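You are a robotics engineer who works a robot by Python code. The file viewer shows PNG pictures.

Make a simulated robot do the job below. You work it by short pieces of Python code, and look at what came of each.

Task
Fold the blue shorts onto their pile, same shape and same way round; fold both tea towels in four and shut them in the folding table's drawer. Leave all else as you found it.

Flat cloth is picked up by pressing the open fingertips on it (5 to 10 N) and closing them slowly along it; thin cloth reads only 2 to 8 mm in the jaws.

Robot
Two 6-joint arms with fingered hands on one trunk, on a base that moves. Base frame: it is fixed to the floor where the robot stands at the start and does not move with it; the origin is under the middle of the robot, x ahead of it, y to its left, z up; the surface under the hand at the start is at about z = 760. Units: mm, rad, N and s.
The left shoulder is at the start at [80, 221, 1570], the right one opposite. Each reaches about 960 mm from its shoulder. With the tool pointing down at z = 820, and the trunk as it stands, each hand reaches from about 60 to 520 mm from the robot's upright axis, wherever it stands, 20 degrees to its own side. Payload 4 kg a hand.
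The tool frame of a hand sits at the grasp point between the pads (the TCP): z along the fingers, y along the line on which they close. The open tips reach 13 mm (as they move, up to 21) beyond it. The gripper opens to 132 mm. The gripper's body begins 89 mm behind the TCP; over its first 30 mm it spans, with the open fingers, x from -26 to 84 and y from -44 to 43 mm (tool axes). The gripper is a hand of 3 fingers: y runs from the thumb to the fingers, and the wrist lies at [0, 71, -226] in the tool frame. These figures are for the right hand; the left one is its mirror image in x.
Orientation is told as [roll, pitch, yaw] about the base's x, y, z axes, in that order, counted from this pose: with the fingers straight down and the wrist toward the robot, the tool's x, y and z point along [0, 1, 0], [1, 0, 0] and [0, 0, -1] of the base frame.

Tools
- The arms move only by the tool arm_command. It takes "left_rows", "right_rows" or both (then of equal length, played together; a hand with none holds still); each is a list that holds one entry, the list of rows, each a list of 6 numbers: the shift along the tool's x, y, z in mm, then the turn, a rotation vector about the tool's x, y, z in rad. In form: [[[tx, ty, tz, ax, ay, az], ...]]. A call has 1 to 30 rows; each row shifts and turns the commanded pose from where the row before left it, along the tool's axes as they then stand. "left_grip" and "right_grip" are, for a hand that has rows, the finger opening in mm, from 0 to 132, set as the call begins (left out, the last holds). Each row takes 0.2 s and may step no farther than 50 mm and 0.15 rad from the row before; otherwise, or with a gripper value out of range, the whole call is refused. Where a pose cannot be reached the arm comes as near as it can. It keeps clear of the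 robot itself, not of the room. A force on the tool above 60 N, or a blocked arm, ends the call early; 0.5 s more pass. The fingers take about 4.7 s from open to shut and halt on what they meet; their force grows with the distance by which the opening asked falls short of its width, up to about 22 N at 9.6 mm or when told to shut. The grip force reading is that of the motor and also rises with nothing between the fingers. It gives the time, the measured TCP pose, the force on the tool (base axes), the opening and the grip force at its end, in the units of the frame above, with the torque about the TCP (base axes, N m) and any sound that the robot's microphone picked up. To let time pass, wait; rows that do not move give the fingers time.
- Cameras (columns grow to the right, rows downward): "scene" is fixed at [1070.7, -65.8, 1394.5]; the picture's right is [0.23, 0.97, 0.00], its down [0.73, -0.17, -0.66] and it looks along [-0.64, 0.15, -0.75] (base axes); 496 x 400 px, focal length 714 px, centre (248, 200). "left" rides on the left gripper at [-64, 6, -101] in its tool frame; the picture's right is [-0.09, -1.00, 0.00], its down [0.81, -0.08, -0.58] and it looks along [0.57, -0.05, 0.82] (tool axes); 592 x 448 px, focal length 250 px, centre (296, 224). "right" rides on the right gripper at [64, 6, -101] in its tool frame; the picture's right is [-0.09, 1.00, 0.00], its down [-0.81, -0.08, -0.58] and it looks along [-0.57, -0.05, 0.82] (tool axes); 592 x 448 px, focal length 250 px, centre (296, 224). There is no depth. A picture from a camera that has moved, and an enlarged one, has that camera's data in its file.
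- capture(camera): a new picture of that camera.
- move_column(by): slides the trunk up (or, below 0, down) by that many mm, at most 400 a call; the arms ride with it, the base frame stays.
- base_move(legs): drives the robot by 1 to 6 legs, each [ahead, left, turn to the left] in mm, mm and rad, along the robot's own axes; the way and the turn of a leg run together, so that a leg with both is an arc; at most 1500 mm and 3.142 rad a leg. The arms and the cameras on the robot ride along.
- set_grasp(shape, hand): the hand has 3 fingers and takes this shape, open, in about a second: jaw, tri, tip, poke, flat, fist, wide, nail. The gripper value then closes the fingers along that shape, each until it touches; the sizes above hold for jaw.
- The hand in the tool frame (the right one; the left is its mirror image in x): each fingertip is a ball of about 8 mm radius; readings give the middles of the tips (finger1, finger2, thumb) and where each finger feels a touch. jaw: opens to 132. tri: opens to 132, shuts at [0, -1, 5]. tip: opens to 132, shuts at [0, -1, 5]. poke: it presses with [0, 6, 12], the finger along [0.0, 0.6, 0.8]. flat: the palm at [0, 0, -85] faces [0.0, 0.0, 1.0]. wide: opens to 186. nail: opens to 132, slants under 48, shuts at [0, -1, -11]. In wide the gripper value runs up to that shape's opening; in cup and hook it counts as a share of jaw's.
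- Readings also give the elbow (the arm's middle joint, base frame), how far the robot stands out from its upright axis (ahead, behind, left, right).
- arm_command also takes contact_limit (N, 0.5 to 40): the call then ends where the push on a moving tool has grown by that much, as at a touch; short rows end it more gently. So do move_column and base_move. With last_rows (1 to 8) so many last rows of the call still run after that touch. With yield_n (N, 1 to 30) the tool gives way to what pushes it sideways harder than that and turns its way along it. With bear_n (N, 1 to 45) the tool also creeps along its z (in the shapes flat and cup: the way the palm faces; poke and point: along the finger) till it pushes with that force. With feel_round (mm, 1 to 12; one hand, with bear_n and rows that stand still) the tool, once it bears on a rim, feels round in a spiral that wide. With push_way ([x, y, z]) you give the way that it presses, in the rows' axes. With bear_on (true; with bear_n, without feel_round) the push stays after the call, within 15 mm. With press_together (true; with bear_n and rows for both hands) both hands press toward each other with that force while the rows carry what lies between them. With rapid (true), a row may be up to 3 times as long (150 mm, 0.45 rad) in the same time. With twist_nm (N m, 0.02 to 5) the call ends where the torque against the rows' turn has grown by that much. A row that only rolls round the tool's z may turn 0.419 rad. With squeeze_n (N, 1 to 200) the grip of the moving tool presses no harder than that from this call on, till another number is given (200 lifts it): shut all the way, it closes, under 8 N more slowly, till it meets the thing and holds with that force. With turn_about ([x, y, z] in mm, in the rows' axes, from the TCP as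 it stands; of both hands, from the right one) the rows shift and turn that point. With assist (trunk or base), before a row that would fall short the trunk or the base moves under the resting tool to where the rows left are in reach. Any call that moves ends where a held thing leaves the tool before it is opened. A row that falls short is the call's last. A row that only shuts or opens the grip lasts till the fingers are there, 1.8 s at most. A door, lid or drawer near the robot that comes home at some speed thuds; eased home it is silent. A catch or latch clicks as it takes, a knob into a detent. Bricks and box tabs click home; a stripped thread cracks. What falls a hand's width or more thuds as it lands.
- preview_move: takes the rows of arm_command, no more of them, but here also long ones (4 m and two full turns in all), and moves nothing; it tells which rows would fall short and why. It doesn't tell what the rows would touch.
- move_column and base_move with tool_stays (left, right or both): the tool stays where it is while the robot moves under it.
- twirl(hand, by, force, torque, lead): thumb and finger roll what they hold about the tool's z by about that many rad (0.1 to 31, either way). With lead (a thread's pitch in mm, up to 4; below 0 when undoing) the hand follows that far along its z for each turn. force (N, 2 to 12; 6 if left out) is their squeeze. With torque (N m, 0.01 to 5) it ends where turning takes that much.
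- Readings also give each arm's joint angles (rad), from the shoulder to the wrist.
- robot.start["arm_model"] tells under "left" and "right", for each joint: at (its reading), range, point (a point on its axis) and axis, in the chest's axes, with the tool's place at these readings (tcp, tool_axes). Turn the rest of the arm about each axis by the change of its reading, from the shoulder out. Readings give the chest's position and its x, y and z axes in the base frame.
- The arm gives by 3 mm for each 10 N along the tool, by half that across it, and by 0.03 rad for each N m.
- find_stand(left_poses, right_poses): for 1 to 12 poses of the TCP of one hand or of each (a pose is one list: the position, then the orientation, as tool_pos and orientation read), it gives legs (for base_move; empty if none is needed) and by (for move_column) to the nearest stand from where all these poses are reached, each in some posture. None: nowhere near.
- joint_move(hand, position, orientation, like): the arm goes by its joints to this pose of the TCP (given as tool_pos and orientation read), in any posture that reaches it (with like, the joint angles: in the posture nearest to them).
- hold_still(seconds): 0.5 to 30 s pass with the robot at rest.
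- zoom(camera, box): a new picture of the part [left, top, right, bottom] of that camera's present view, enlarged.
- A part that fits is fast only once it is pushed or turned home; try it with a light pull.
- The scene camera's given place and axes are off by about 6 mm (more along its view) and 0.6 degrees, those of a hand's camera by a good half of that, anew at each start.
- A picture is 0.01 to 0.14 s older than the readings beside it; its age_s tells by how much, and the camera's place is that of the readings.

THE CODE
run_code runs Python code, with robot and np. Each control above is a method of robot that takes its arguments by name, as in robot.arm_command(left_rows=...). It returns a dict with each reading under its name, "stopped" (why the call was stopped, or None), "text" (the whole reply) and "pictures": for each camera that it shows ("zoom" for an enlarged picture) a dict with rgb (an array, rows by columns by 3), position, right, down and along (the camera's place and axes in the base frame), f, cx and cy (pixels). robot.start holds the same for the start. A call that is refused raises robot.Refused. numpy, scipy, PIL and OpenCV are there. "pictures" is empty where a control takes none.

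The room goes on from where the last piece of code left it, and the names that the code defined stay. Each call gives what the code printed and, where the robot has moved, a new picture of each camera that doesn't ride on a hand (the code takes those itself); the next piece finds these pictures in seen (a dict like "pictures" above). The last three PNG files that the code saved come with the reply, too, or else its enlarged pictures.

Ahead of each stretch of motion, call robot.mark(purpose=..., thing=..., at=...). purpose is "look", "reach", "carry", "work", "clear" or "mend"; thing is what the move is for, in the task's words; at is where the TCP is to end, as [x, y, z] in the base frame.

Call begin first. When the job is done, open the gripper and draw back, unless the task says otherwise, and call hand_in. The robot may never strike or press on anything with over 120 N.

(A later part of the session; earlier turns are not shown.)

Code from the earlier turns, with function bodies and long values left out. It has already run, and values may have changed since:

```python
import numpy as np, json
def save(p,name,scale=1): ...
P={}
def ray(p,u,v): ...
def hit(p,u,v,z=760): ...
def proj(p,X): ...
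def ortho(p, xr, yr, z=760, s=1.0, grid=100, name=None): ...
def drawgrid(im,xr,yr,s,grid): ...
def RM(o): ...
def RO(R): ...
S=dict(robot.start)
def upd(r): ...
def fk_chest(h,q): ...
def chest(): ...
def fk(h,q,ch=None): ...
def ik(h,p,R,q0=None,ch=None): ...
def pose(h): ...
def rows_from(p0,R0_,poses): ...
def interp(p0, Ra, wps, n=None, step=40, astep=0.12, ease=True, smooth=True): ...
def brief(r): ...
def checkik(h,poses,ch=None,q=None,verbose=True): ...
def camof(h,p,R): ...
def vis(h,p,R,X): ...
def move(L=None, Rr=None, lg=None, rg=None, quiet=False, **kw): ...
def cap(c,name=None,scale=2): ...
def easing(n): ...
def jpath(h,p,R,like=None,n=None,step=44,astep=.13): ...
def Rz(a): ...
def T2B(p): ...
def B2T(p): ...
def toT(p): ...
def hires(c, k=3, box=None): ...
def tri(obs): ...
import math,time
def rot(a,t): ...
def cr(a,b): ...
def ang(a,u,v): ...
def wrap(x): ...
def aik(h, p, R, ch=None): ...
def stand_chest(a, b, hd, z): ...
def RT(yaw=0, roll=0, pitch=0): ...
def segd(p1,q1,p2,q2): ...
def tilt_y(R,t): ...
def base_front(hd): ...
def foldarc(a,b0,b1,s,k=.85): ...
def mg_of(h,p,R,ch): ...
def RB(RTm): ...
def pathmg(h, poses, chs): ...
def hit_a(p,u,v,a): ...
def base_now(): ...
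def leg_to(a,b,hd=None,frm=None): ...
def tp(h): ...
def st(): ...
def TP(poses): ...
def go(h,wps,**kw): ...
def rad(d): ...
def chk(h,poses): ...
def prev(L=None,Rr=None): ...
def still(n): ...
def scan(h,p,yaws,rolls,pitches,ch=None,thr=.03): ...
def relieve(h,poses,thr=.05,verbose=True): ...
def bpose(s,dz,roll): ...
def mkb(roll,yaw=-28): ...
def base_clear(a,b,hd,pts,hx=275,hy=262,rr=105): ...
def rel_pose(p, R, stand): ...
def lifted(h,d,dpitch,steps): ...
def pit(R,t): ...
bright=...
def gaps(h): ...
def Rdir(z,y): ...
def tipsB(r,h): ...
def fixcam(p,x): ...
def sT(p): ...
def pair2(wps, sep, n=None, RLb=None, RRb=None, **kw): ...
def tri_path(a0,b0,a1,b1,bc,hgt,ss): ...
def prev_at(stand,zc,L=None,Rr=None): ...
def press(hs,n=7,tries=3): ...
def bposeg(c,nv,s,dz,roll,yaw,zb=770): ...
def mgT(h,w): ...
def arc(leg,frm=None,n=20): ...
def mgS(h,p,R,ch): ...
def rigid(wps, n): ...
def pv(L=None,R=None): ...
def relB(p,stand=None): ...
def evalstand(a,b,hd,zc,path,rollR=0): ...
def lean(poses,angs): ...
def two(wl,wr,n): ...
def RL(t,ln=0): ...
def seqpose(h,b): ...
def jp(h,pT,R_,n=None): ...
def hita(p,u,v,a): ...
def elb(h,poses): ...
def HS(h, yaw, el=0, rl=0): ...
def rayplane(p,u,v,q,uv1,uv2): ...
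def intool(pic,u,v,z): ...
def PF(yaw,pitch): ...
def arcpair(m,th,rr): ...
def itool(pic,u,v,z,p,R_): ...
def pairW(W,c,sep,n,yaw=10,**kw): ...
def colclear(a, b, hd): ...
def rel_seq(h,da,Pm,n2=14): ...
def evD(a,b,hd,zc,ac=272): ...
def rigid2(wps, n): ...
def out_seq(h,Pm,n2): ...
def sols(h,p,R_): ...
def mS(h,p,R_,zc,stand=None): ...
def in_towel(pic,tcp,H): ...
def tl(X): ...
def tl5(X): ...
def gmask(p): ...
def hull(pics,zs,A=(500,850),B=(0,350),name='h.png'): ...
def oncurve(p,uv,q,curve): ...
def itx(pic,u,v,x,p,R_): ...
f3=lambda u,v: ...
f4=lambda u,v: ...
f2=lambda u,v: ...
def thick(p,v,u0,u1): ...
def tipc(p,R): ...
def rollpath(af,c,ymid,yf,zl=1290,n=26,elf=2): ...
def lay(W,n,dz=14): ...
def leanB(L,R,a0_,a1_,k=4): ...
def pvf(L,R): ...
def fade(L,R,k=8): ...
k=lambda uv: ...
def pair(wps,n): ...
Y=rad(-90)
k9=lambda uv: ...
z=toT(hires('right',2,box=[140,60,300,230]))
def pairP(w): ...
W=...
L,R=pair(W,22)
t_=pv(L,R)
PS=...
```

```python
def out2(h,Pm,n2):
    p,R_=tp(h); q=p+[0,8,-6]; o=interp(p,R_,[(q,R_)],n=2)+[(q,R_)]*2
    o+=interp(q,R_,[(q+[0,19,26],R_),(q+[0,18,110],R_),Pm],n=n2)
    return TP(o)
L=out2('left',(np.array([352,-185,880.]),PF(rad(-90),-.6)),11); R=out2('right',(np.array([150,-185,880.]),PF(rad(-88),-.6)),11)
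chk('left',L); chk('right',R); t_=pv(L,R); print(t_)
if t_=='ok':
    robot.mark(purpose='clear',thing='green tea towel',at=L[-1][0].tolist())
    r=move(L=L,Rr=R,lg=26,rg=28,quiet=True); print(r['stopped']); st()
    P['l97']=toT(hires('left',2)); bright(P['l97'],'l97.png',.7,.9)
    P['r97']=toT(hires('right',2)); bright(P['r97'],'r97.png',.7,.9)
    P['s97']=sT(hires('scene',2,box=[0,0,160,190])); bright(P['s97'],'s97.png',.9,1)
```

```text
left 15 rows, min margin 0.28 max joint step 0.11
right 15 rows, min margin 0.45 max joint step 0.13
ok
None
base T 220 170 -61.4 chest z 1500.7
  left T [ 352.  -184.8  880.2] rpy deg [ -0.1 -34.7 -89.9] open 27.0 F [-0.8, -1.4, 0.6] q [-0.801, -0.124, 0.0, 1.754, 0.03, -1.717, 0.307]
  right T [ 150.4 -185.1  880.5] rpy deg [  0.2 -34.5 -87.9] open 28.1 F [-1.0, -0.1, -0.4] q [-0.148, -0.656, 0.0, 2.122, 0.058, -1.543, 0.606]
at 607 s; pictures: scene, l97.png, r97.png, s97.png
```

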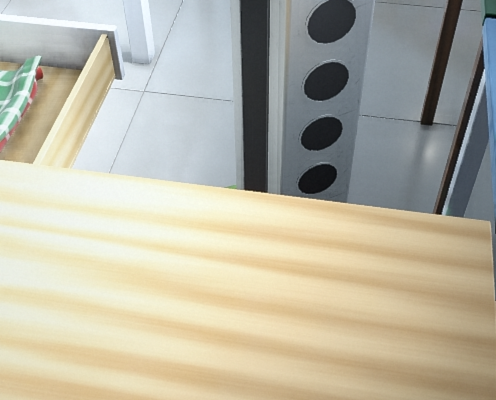

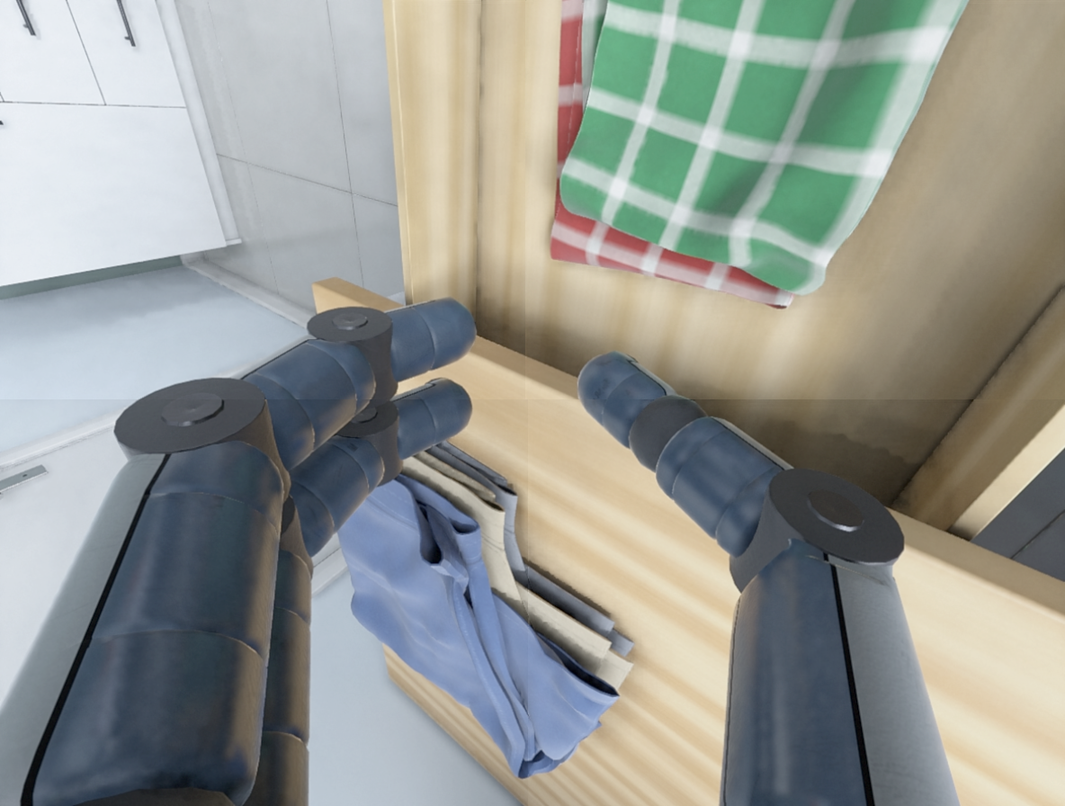

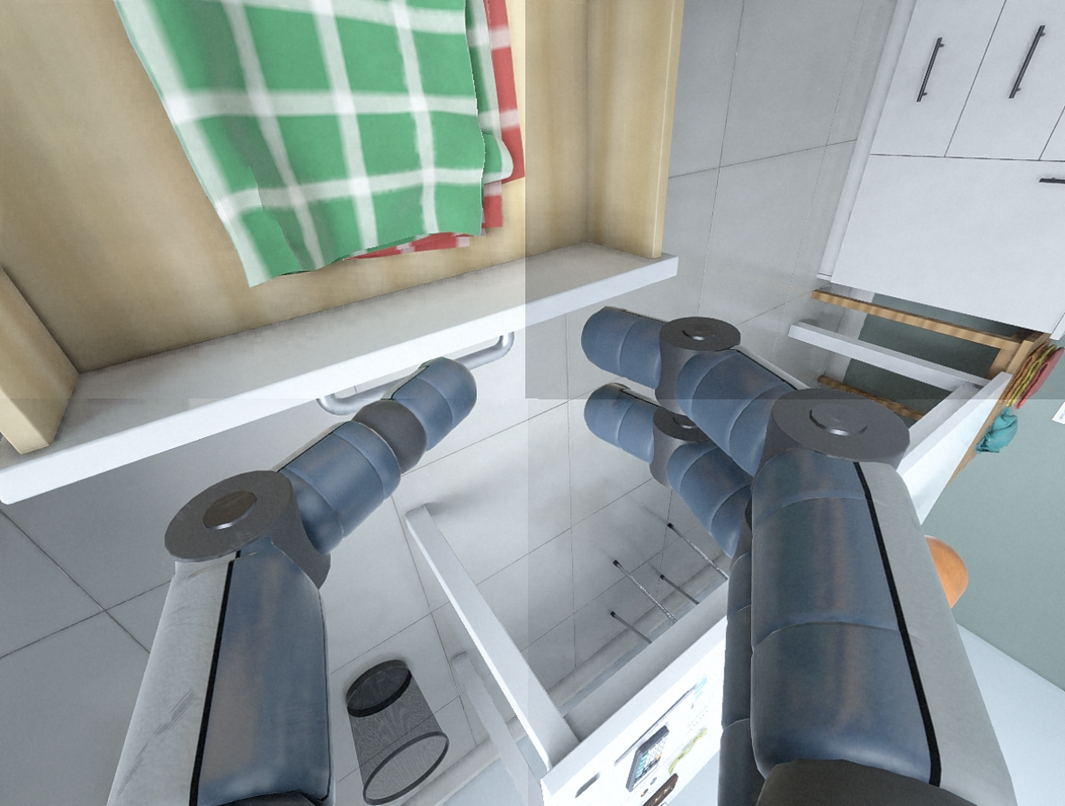

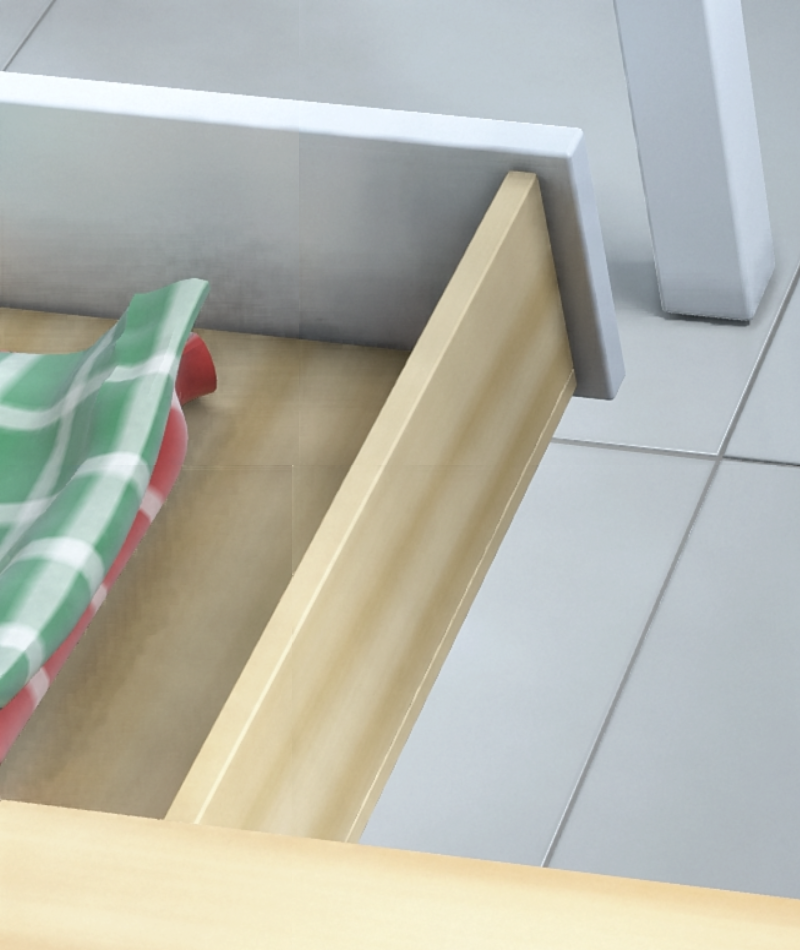

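```python
print('corner',tri([(P['s97'],208,282),(P['r97'],*k9((250,287)))]))
for nm,a_,b_ in[('x1',(742,46),(632,160)),('x2',(714,134),(0,0))][:0]: pass
z=toT(hires('left',2,box=[290,0,550,190])); bright(z,'z1.png',.8,1)
z=toT(hires('right',2,box=[50,0,310,190])); bright(z,'z2.png',.8,1)
# heights of stripe crossings seen in both left pictures (in the drawer, and now)
for a_,b_ in[((618,187),(333,257)),((678,215),(423,308)),((647,116),(358,152)),((714,136),(443,178))]:
    print(tri([(P['l97'],*k9(a_)),(P['l96'],*k9(b_))]))
z=toT(hires('left',2,box=[170,230,380,448])); bright(z,'z3.png',.8,1)
```

```text
corner (array([ 140.03730167, -133.27447157,  691.63753234]), [1.6, 1.6])
(array([ 329.99499548, -256.30974364,  690.80662766]), [0.3, 0.3])
(array([ 341.09892214, -217.6549102 ,  683.37079111]), [1.5, 1.5])
(array([ 294.20901274, -252.98968175,  675.9653471 ]), [0.9, 0.9])
(array([ 299.69576623, -212.39258274,  674.63699526]), [1.2, 1.2])
at 607 s; pictures: z1.png, z2.png, z3.png
```

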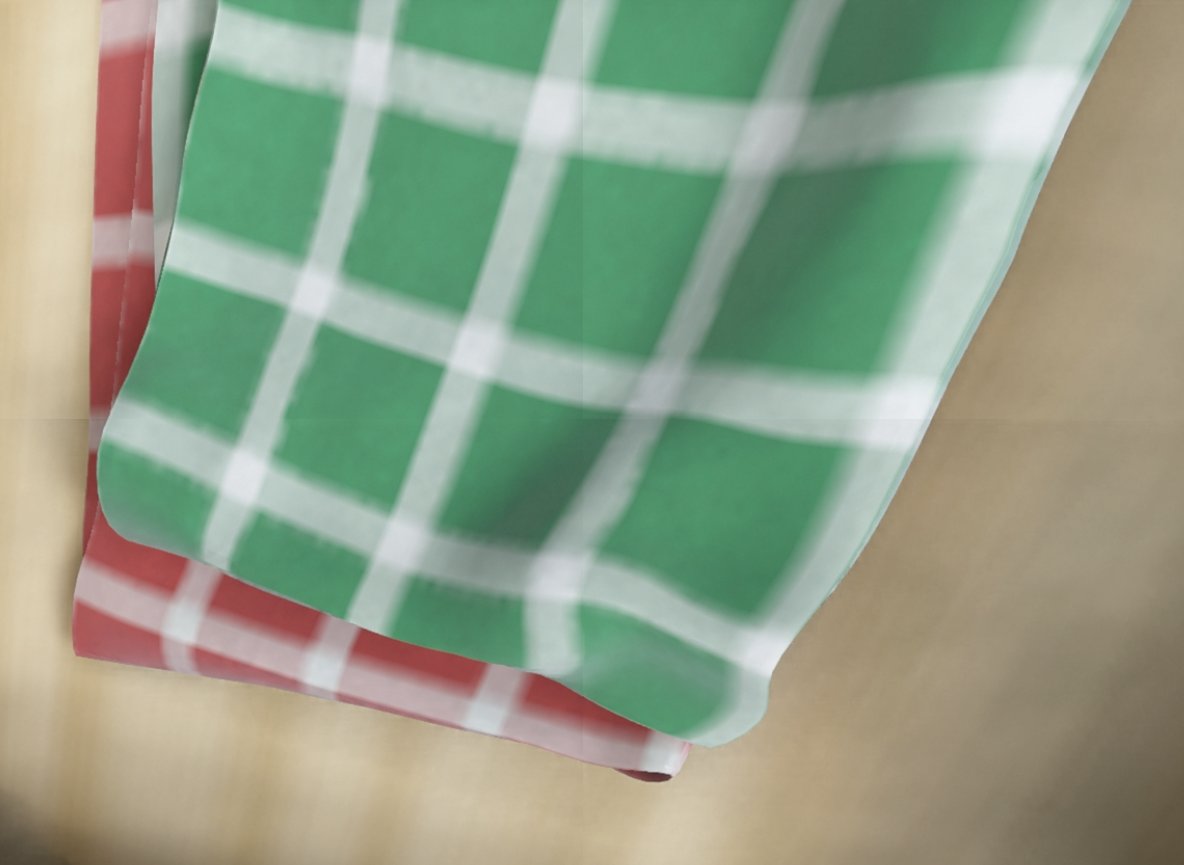

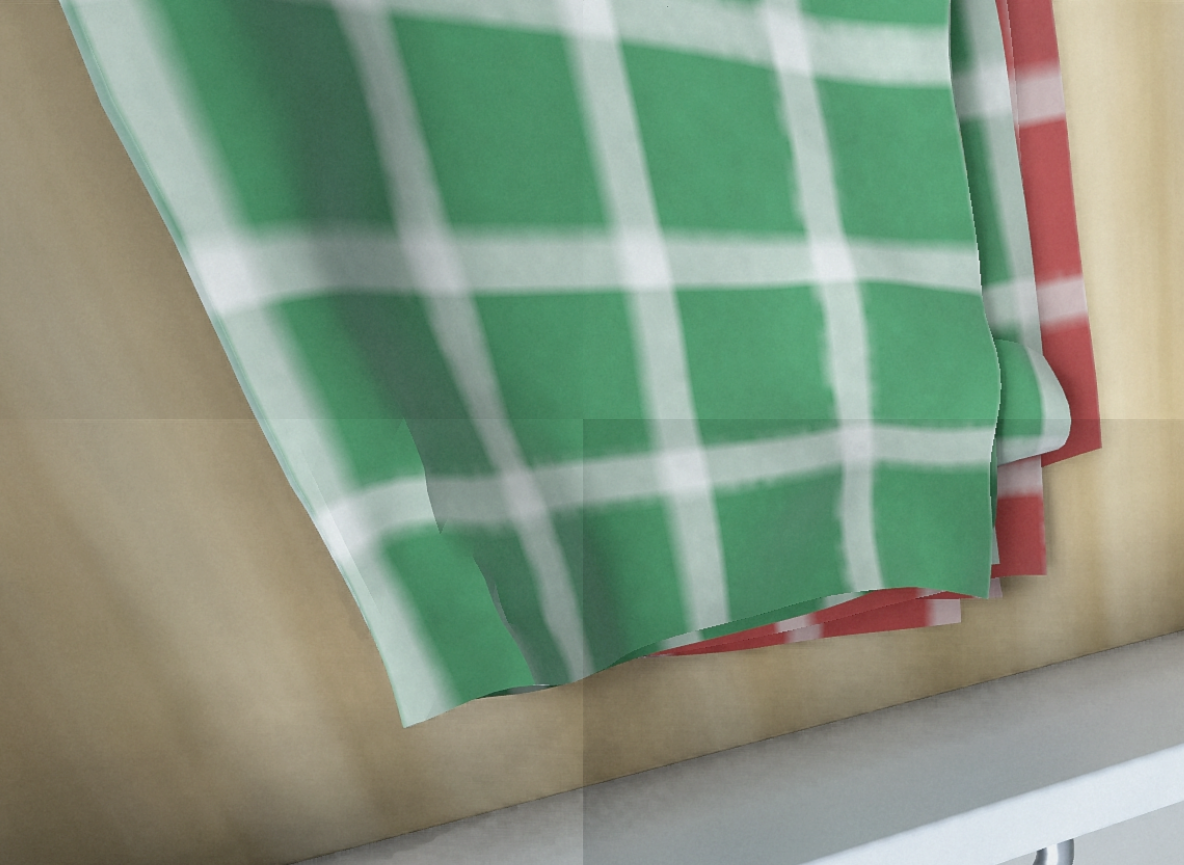

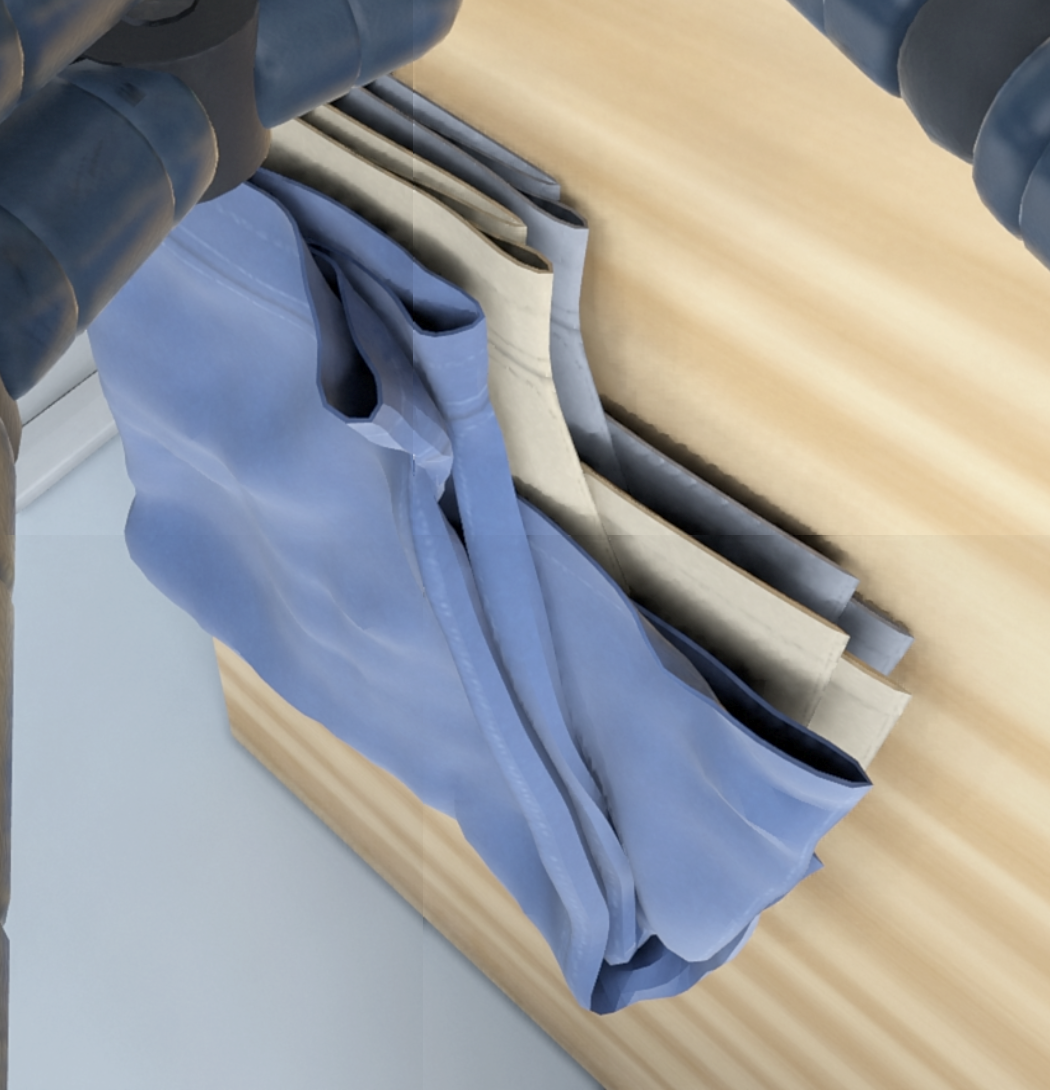

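```python
print('handle',[hit(P['r97'],*k9(uv),677).round() for uv in[(323,402),(345,407),(505,348),(508,333)]])
print('panel top',[hit(P['r97'],*k9(uv),733).round() for uv in[(5,503),(0,472),(678,275),(675,255)]])
bs=base_now()
As=(55,130,210,290,370,440)
for zc in(1500,1440):
  for b in(-120,-225):
    for nm,Rf in[('HS y%d e%d r%d'%(y,e,rl),HS('right',rad(y),rad(e),rad(rl))) for y in(0,-20,-40) for e in(-30,-42) for rl in(0,-90)]:
        m=[mS('right',(a,b,680),Rf,zc,bs) for a in As]
        if min(m)>.1: print(zc,b,nm,m)
```

```text
handle [array([  55., -148.,  677.]), array([  46., -160.,  677.]), array([  47., -290.,  677.]), array([  59., -294.,  677.])]
panel top [array([ 89., -19., 733.]), array([103., -25., 733.]), array([  89., -425.,  733.]), array([ 106., -418.,  733.])]
1500 -120 HS y0 e-30 r-90 [0.32, 0.53, 0.82, 0.85, 0.8, 0.64]
1500 -120 HS y0 e-42 r-90 [0.51, 0.77, 0.75, 0.83, 0.93, 0.76]
1500 -120 HS y-20 e-30 r-90 [0.14, 0.39, 0.71, 0.78, 0.84, 0.68]
1500 -120 HS y-20 e-42 r0 [0.33, 0.34, 0.48, 0.72, 0.63, 0.45]
1500 -120 HS y-20 e-42 r-90 [0.32, 0.69, 0.67, 0.78, 0.94, 0.79]
1500 -120 HS y-40 e-42 r0 [0.11, 0.29, 0.58, 0.79, 0.7, 0.53]
1500 -120 HS y-40 e-42 r-90 [0.13, 0.61, 0.64, 0.79, 0.93, 0.74]
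1500 -225 HS y0 e-30 r-90 [0.51, 0.66, 0.72, 0.69, 0.57, 0.31]
1500 -225 HS y0 e-42 r-90 [0.81, 0.91, 0.92, 0.87, 0.74, 0.52]
1500 -225 HS y-20 e-30 r-90 [0.59, 0.8, 0.84, 0.81, 0.7, 0.5]
1500 -225 HS y-20 e-42 r-90 [0.76, 0.89, 0.89, 0.95, 0.82, 0.62]
1500 -225 HS y-40 e-30 r-90 [0.51, 0.85, 0.83, 0.86, 0.73, 0.5]
1500 -225 HS y-40 e-42 r0 [0.35, 0.49, 0.65, 0.64, 0.52, 0.23]
1500 -225 HS y-40 e-42 r-90 [0.74, 0.81, 0.82, 0.92, 0.84, 0.62]
1440 -120 HS y0 e-30 r-90 [0.37, 0.6, 0.68, 0.71, 0.83, 0.97]
1440 -120 HS y0 e-42 r-90 [0.51, 0.65, 0.63, 0.71, 0.86, 1.0]
1440 -120 HS y-20 e-30 r-90 [0.14, 0.39, 0.57, 0.64, 0.79, 0.95]
1440 -120 HS y-20 e-42 r-90 [0.32, 0.57, 0.55, 0.67, 0.83, 0.99]
1440 -120 HS y-40 e-42 r-90 [0.13, 0.48, 0.52, 0.67, 0.85, 0.92]
1440 -225 HS y0 e-30 r-90 [0.65, 0.82, 0.91, 0.93, 1.0, 0.88]
1440 -225 HS y0 e-42 r-90 [0.81, 0.86, 0.86, 0.92, 0.96, 0.95]
1440 -225 HS y-20 e-30 r0 [0.21, 0.18, 0.29, 0.49, 0.65, 0.5]
1440 -225 HS y-20 e-30 r-90 [0.59, 0.83, 0.79, 0.82, 0.93, 0.96]
1440 -225 HS y-20 e-42 r-90 [0.76, 0.78, 0.77, 0.84, 0.97, 1.01]
1440 -225 HS y-40 e-30 r0 [0.16, 0.25, 0.46, 0.8, 0.79, 0.67]
1440 -225 HS y-40 e-30 r-90 [0.51, 0.71, 0.69, 0.76, 0.91, 0.96]
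1440 -225 HS y-40 e-42 r0 [0.16, 0.28, 0.54, 0.85, 0.94, 0.87]
1440 -225 HS y-40 e-42 r-90 [0.74, 0.69, 0.7, 0.8, 0.95, 1.01]
at 607 s; pictures: none, as the robot has not moved
```

```python
Rh=PF(0,-1.2); print([mS('right',(a,-225,677),Rh,1500,bs) for a in(0,55,130,210,290,370,425)])
pre=np.array([8,-225,693.])
R=go('right',[((40,-215,845),PF(rad(-50),-.8)),((-5,-225,760),PF(rad(-15),-1.08)),(pre,Rh)],n=17)
L=go('left',[((440,-75,925),PF(rad(-80),-.65))],n=10)
chk('left',L); chk('right',R); L=L+[L[-1]]*7; t_=pv(L,R); print(t_,[tuple(map(int,e)) for e in elb('right',R[::4])])
full=R+TP(interp(pre,Rh,[(np.array([55,-225,677.]),Rh),(np.array([422,-225,677.]),Rh)],n=12,smooth=False)); print(pv(L+[L[-1]]*12,full))
```

```text
[-9, -9, 0.15, 0.39, 0.39, 0.14, -9]
left 10 rows, min margin 0.27 max joint step 0.05
right 17 rows, min margin -9 max joint step 0.49
Traceback (most recent call last):
  File "code275", line 5, in <module>
    chk('left',L); chk('right',R); L=L+[L[-1]]*7; t_=pv(L,R); print(t_,[tuple(map(int,e)) for e in elb('right',R[::4])])
                                                                                                   ~~~^^^^^^^^^^^^^^^^
  File "code132", line 1, in elb
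    def elb(h,poses): return [tuple(relB(B2T(aik(h,*x)[0][2])).round()[:2].astype(int)) for x in poses]
                                             ~~~~~~~~~^^^
IndexError: list index out of range
at 607 s; pictures: scene
```

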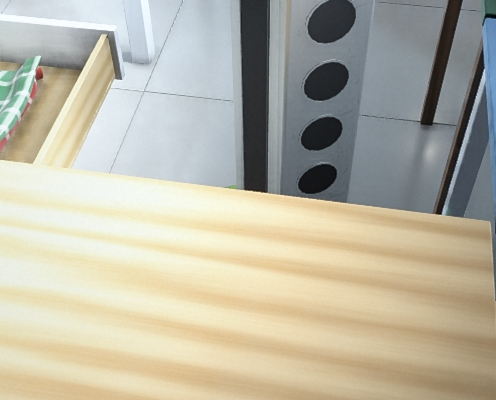

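```python
Rh=PF(0,-1.04); print([mS('right',(a,-225,677),Rh,1500,bs) for a in(10,55,130,210,290,370,425)])
pre=np.array([14,-225,699.])
R=go('right',[((45,-215,845),PF(rad(-50),-.75)),((2,-225,765),PF(rad(-15),-.97)),(pre,Rh)],n=17)
L=go('left',[((440,-75,925),PF(rad(-80),-.65))],n=10)
chk('left',L); m=chk('right',R); L=L+[L[-1]]*7; t_=pv(L,R); print(t_)
full=R+TP(interp(pre,Rh,[(np.array([55,-225,677.]),Rh),(np.array([422,-225,677.]),Rh)],n=12,smooth=False)); t2=pv(L+[L[-1]]*12,full); print(t2)
if t_=='ok' and t2=='ok' and m>0:
    robot.mark(purpose='reach',thing='drawer handle',at=R[-1][0].tolist())
    r=move(L=L,Rr=R,rg=40,quiet=True); print(r['stopped']); st()
    P['r98']=toT(hires('right',2)); bright(P['r98'],'r98.png',.7,.9)
    P['l98']=toT(hires('left',2)); bright(P['l98'],'l98.png',.7,.9)
```

```text
[0.28, 0.49, 0.64, 0.7, 0.67, 0.55, 0.36]
left 10 rows, min margin 0.27 max joint step 0.05
right 17 rows, min margin 0.45 max joint step 0.33
right hand would fall short: row 3, 4, 5, 6, 7, 8, 9, 10, 11, 12, 13, 14, 15, 16, 17 (row 3: the arm would meet the robot's body; short by 14.0 mm and
right hand would fall short: row 3, 4, 5, 6, 7, 8, 9, 10, 11, 12, 13, 14, 15, 16, 17, 18, 19, 20, 21, 22, 23, 24, 25, 26, 27, 28, 29 (row 3: the arm w
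at 607 s; pictures: scene
```

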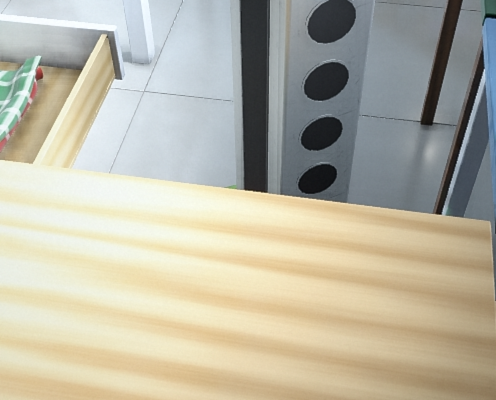

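```python
print(pvf(L,R)[:500]); print([tuple(map(int,e)) for e in elb('right',R)])
tail=TP(interp(pre,Rh,[(np.array([55,-225,677.]),Rh),(np.array([422,-225,677.]),Rh)],n=10,smooth=False)); print([tuple(map(int,e)) for e in elb('right',tail)])
for wp in([((130,-290,850),PF(rad(-75),-.55)),((40,-320,800),PF(rad(-35),-.7)),((5,-265,740),PF(rad(-8),-.97))],
          [((135,-310,840),PF(rad(-70),-.5)),((50,-330,790),PF(rad(-25),-.7)),((5,-270,735),PF(rad(-4),-.98))],
          [((150,-280,840),PF(rad(-60),-.5)),((70,-300,790),PF(rad(-20),-.75)),((10,-260,740),PF(rad(-4),-.98))]):
    R=go('right',wp+[(pre,Rh)],n=18); chk('right',R); print(pv(L[:10]+[L[-1]]*8,R),[tuple(map(int,e)) for e in elb('right',R[::2])]); print(pv(L[:10]+[L[-1]]*18,R+tail))
```

```text
right hand would fall short: row 3, 4, 5, 6, 7, 8, 9, 10, 11, 12, 13, 14, 15, 16, 17 (row 3: the arm would meet the robot's body; short by 14.0 mm and 0.07 rad; another posture of the arm reaches the last pose; with assist the robot looks for a place from which the rows are in reach)
left fingertips at the last pose, as now bent (base frame): [[355.0, -263.0, 934.0], [378.0, -269.0, 934.0], [375.0, -232.0, 909.0]]
right fingertips at the last pose, as now bent (base frame): [[-60.0, -206.0, 715.
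[(-124, -233), (-131, -197), (-123, -150), (-99, -109), (-68, -83), (-38, -72), (-13, -72), (9, -79), (28, -94), (42, -113), (53, -134), (61, -158), (67, -182), (73, -207), (81, -238), (92, -271), (100, -293)]
[(103, -291), (106, -279), (98, -250), (90, -233), (86, -227), (91, -226), (106, -224), (132, -218), (164, -205), (186, -195)]
right 18 rows, min margin 0.36 max joint step 0.2
ok [(-104, -228), (-39, -196), (-14, -185), (5, -175), (30, -177), (53, -192), (72, -212), (85, -241), (97, -279)]
ok
right 18 rows, min margin 0.3 max joint step 0.22
ok [(-102, -228), (-23, -199), (12, -199), (21, -192), (37, -191), (57, -201), (79, -224), (93, -257), (100, -286)]
ok
right 18 rows, min margin 0.32 max joint step 0.23
ok [(-109, -234), (-62, -203), (-19, -199), (-9, -191), (4, -180), (28, -179), (57, -196), (84, -237), (97, -279)]
ok
at 607 s; pictures: scene
```

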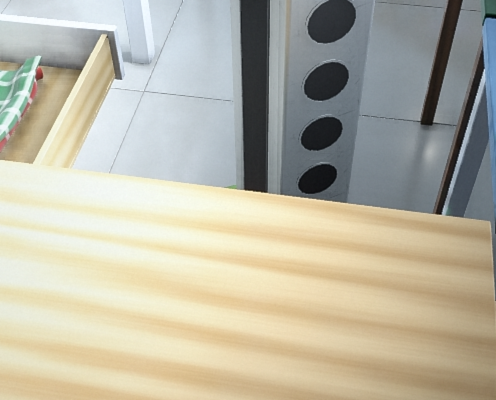

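```python
R=go('right',[((135,-310,840),PF(rad(-70),-.5)),((50,-330,790),PF(rad(-25),-.7)),((5,-270,735),PF(rad(-4),-.98)),(pre,Rh)],n=19)
L=go('left',[((440,-75,925),PF(rad(-80),-.65))],n=10); L=L+[L[-1]]*9
t_=pv(L,R); print(t_)
if t_=='ok':
    robot.mark(purpose='reach',thing='drawer handle',at=R[-1][0].tolist())
    r=move(L=L,Rr=R,rg=40,quiet=True); print(r['stopped']); st()
    P['r98']=toT(hires('right',2)); bright(P['r98'],'r98.png',.8,.9)
    P['l98']=toT(hires('left',2)); bright(P['l98'],'l98.png',.8,.9)
```

```text
ok
None
base T 220 170 -61.4 chest z 1500.7
  left T [439.2 -74.2 925.8] rpy deg [  0.1 -37.1 -80.3] open 27.0 F [-0.4, -1.5, 0.6] q [-0.63, -0.487, 0.0, 2.159, 0.014, -1.719, 0.304]
  right T [  13.8 -224.3  699.4] rpy deg [ -0.  -59.5  -0.1] open 39.4 F [-0.7, 1.5, -0.8] q [1.264, 0.091, 0.0, 0.754, 0.276, -1.1, -2.491]
at 611 s; pictures: scene, r98.png, l98.png
```

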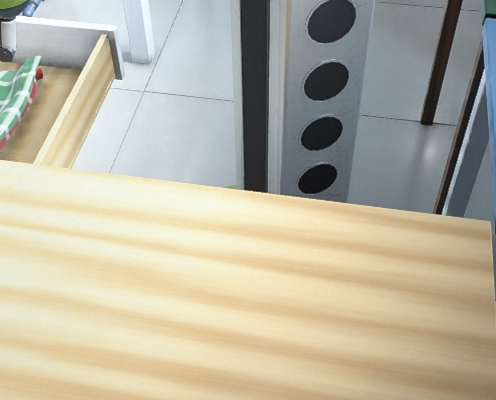

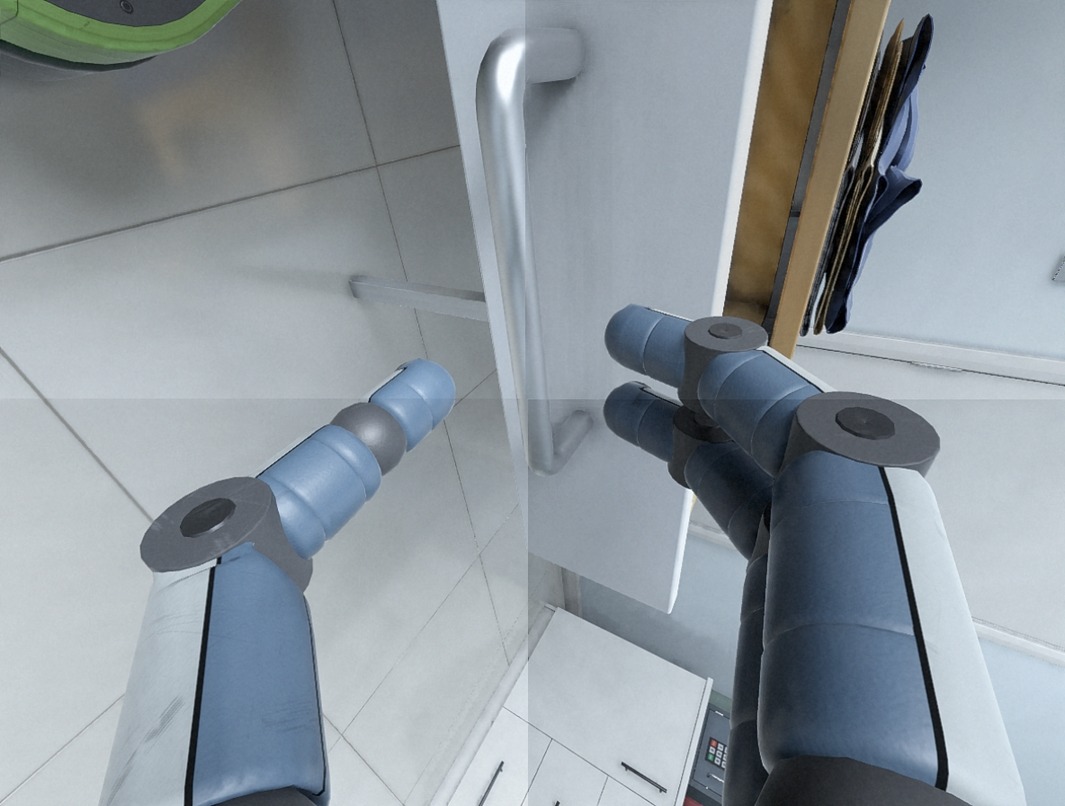

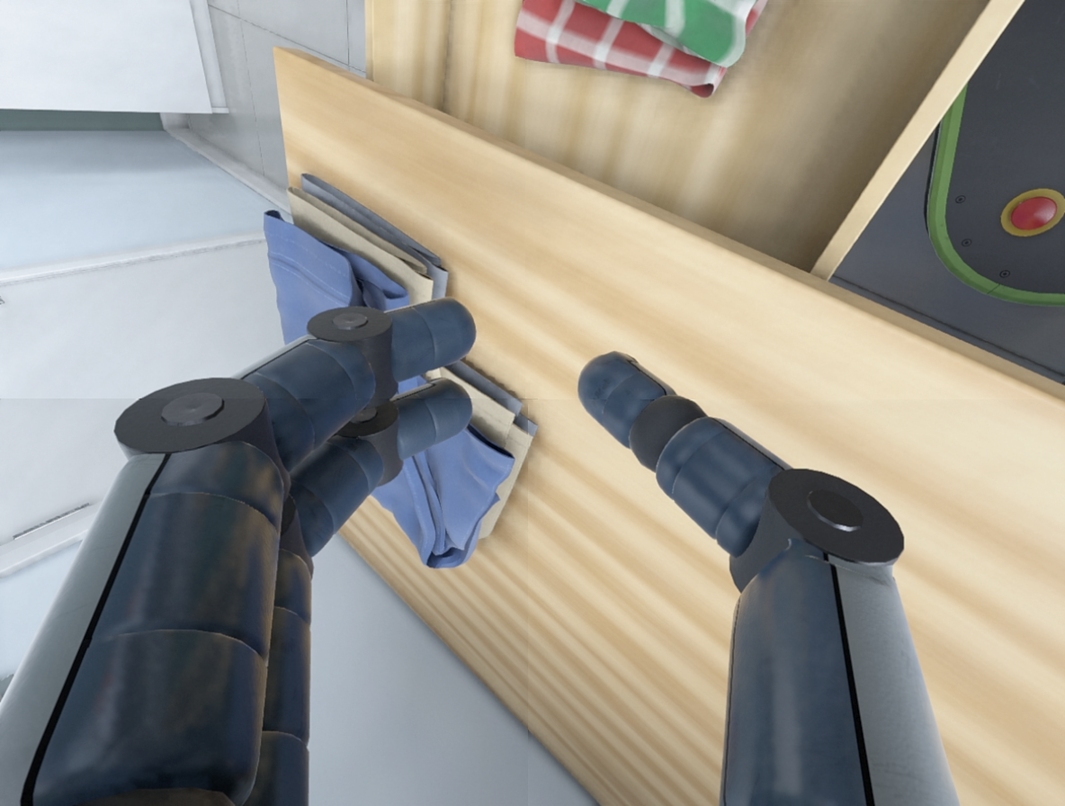

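```python
for uv in[(505,130),(515,250),(535,400)]: print(rayplane(P['r98'],*k9(uv),P['r97'],k9((348,407)),k9((495,353))).round(1))
P['z98']=toT(hires('right',2,box=[410,0,560,200])); bright(P['z98'],'z1.png',.7,1.1)
```

```text
[  46.  -169.8  678.8]
[  45.7 -201.6  677.7]
[  46.5 -258.5  678.3]
at 611 s; pictures: z1.png
```

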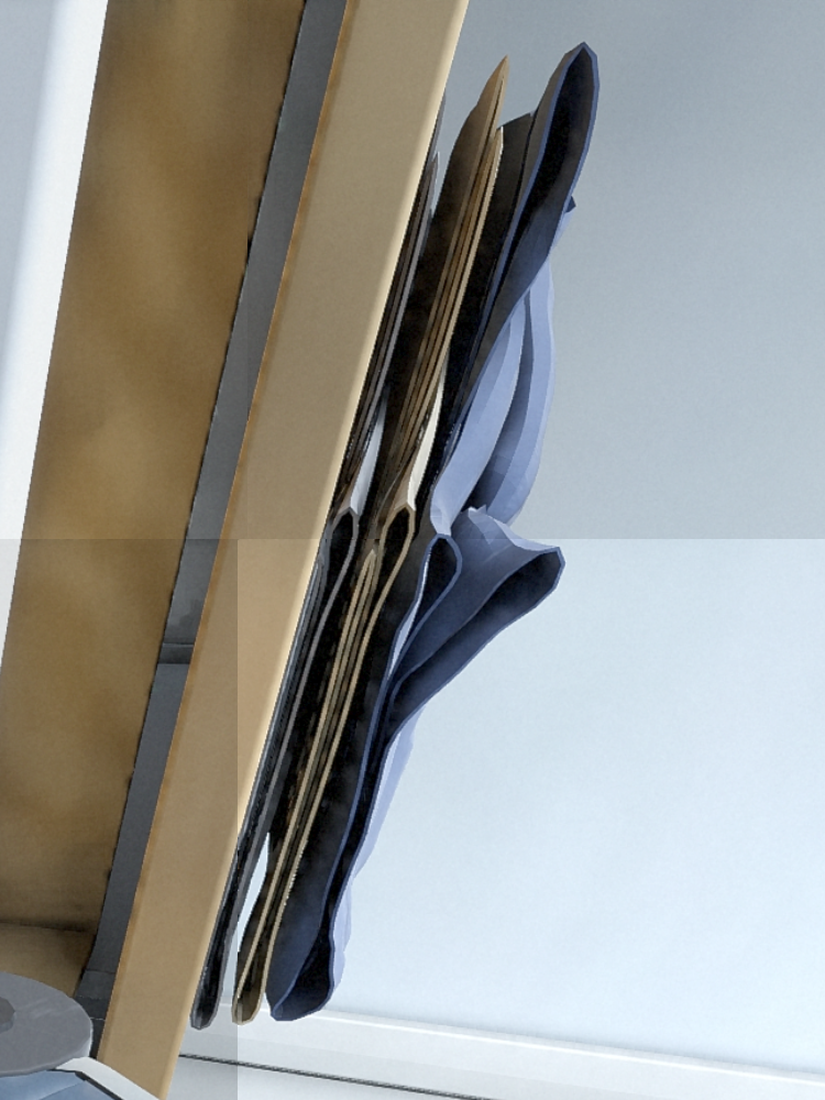

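```python
G=np.array([44.5,-225,679.])
R=go('right',[(G,Rh)],n=4); R=R+[R[-1]]*5
robot.mark(purpose='reach',thing='drawer handle',at=R[-1][0].tolist())
r=move(Rr=R,rg=0,quiet=True); print(r['stopped']); st(); print(gaps('right'),S['right_gripper_force'])
P['r99']=toT(hires('right',2,box=[200,100,420,300])); bright(P['r99'],'r99.png',.8,.8)
```

```text
None
base T 220 170 -61.4 chest z 1500.6
  left T [439.1 -74.3 925.9] rpy deg [  0.1 -37.1 -80.3] open 27.0 F [-0.6, -1.5, 0.6] q [-0.63, -0.487, 0.0, 2.159, 0.014, -1.721, 0.304]
  right T [  43.9 -225.1  678.1] rpy deg [  0.3 -59.5  -0.3] open 6.5 F [-2.1, 3.2, -0.2] q [1.182, 0.115, 0.0, 0.623, 0.314, -0.983, -2.461]
[10.6, 10.8] 22.1
at 613 s; pictures: scene, r99.png
```

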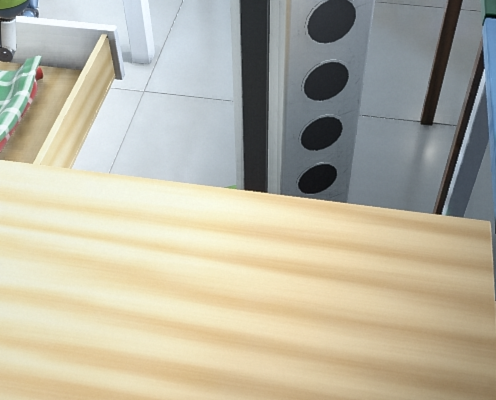

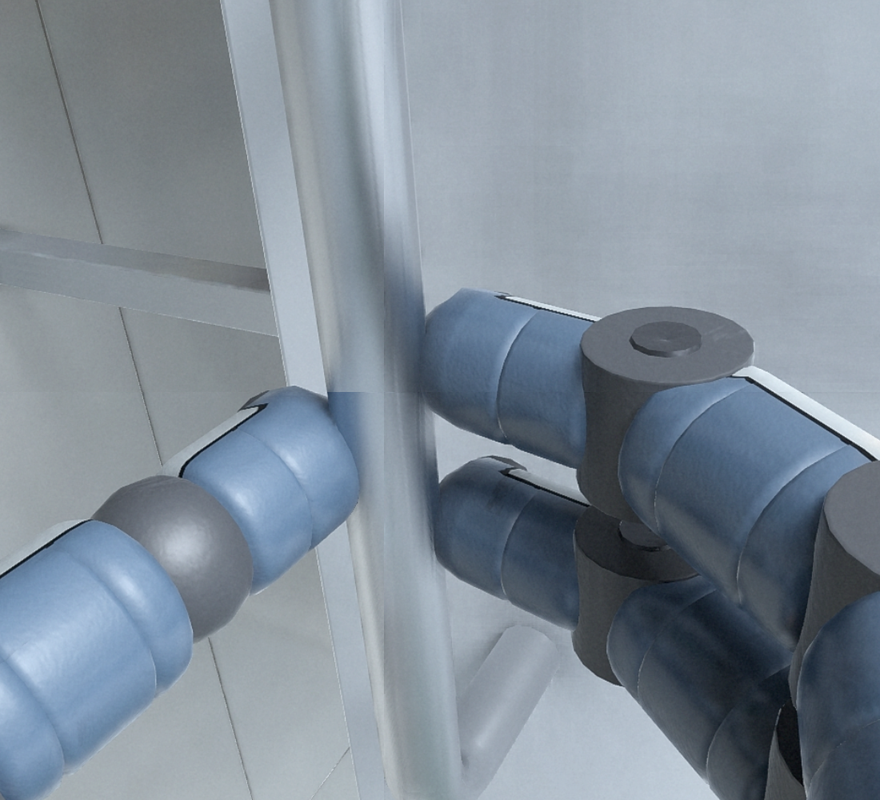

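```python
p,R_=tp('right'); p0h=p.copy()
R=go('right',[(p+[320,0,0],R_)],n=20); print(pv(R=R))
robot.mark(purpose='work',thing='drawer, shut',at=T2B(p+[360,0,0]).tolist())
r=move(Rr=R,quiet=True,yield_n=8); print(r['stopped']); st(); print(gaps('right'), [l for l in r['text'].split('\n') if 'sound' in l or 'hear' in l])
P['r100']=toT(hires('right',2)); bright(P['r100'],'r100.png',.8,.9)
P['l100']=toT(hires('left',2)); bright(P['l100'],'l100.png',.8,.9)
```

```text
ok
None
base T 220 170 -61.4 chest z 1500.7
  left T [439.  -74.7 925.8] rpy deg [  0.1 -37.1 -80.3] open 27.0 F [-0.1, -1.7, 1.0] q [-0.63, -0.485, 0.0, 2.159, 0.014, -1.721, 0.304]
  right T [ 358.7 -222.8  678.3] rpy deg [  0.4 -59.4  -0.5] open 8.0 F [-12.5, 5.5, -0.2] q [-0.063, 0.021, 0.0, 0.749, 0.487, -0.644, -1.381]
[10.0, 10.3] []
at 617 s; pictures: scene, r100.png, l100.png
```

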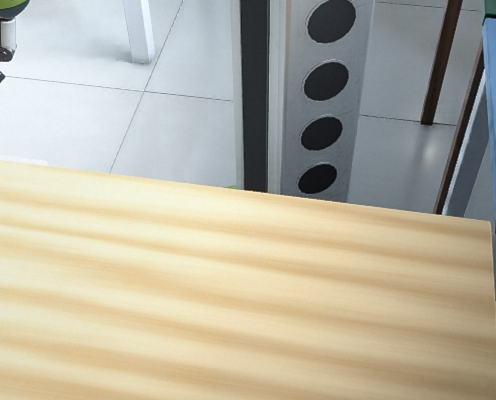

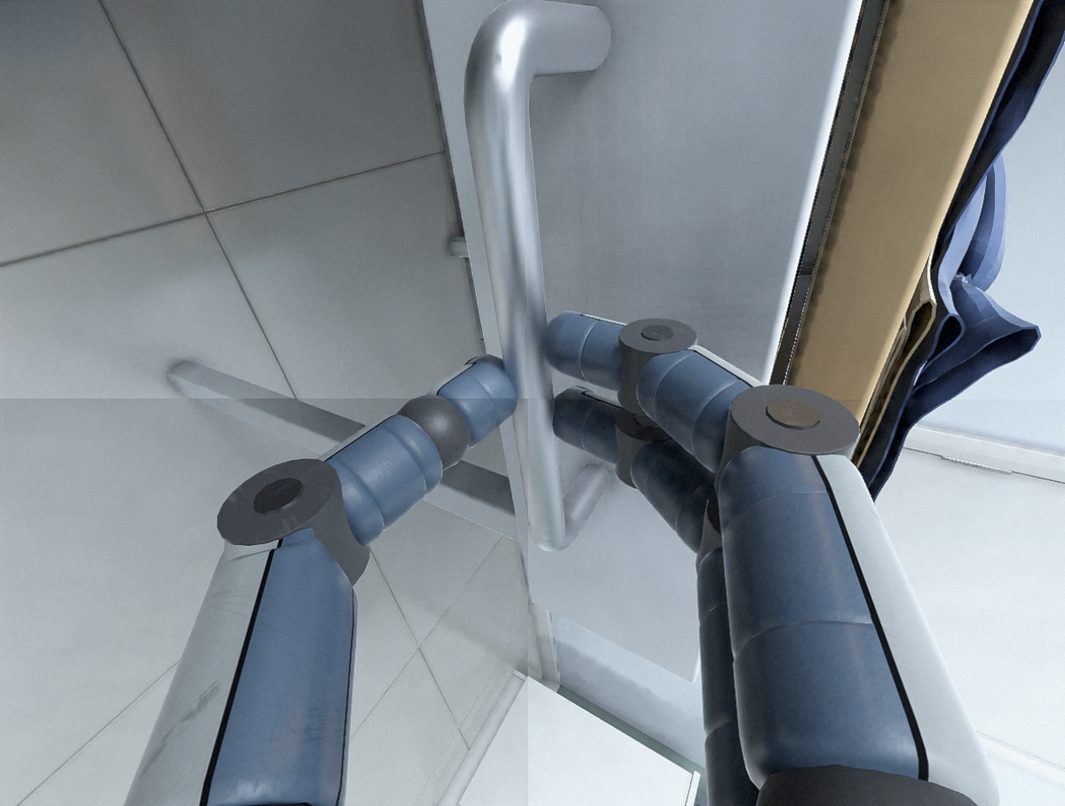

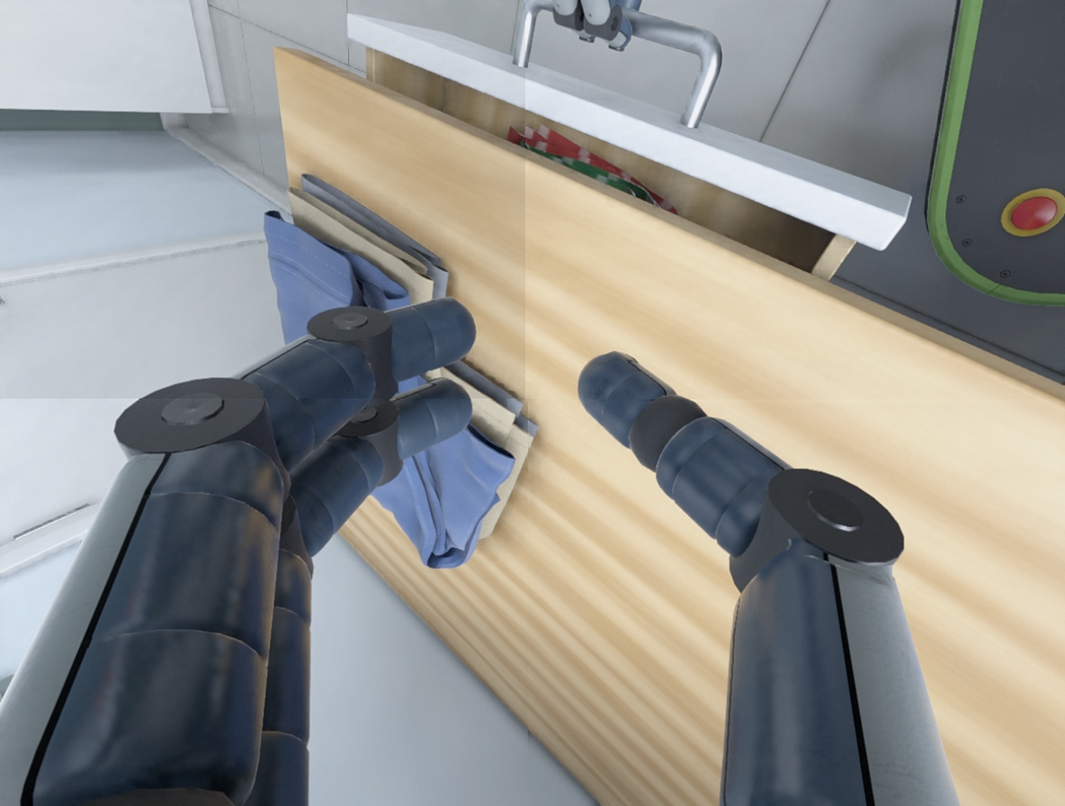

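```python
p,R_=tp('right')
R=go('right',[(p+[58,0,0],R_)],n=14,ease=False); print(pv(R=R))
r=move(Rr=R,quiet=True,contact_limit=12); print(r['stopped']); st(); print(gaps('right'), 'travel',(tp('right')[0]-p0h).round(1)); print(r['text'][:300])
P['r101']=toT(hires('right',2)); bright(P['r101'],'r101.png',.8,.9)
P['l101']=toT(hires('left',2)); bright(P['l101'],'l101.png',.8,.9)
```

```text
ok
stopped in row 14 (right hand): the force on the tool changed by as much as was asked; the commanded pose now lies on the row's line, as far along as the tool got
base T 220 170 -61.4 chest z 1500.7
  left T [440.5 -75.1 925.6] rpy deg [  0.  -37.1 -80.3] open 27.0 F [-0.5, -1.6, 0.8] q [-0.634, -0.487, 0.0, 2.161, 0.014, -1.721, 0.305]
  right T [ 422.  -221.2  673.4] rpy deg [  0.8 -59.7  -0.7] open 3.6 F [-2.6, 0.5, -10.1] q [-0.243, 0.187, 0.0, 0.492, 0.548, -0.508, -1.288]
[-0.6, -1.1] travel [378.1   3.9  -4.7]
clock: 621.2
left_tool_pos: [371.9, -247.8, 925.6]
left_orientation: [0.0, -0.648, -1.82]
left_contact_force: [-0.5, -1.6, 0.8]
left_wrist_torque: [0.25, -0.1, -0.04]
left_opening: 27.0
left_gripper_force: 0.1
left_shape: jaw
left_fingertips: [[-11.9, 21.2, 5.5], [11.3, 20.9, 5.3], [-0.1, -21.2, 3.7
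at 621 s; pictures: scene, r101.png, l101.png
```

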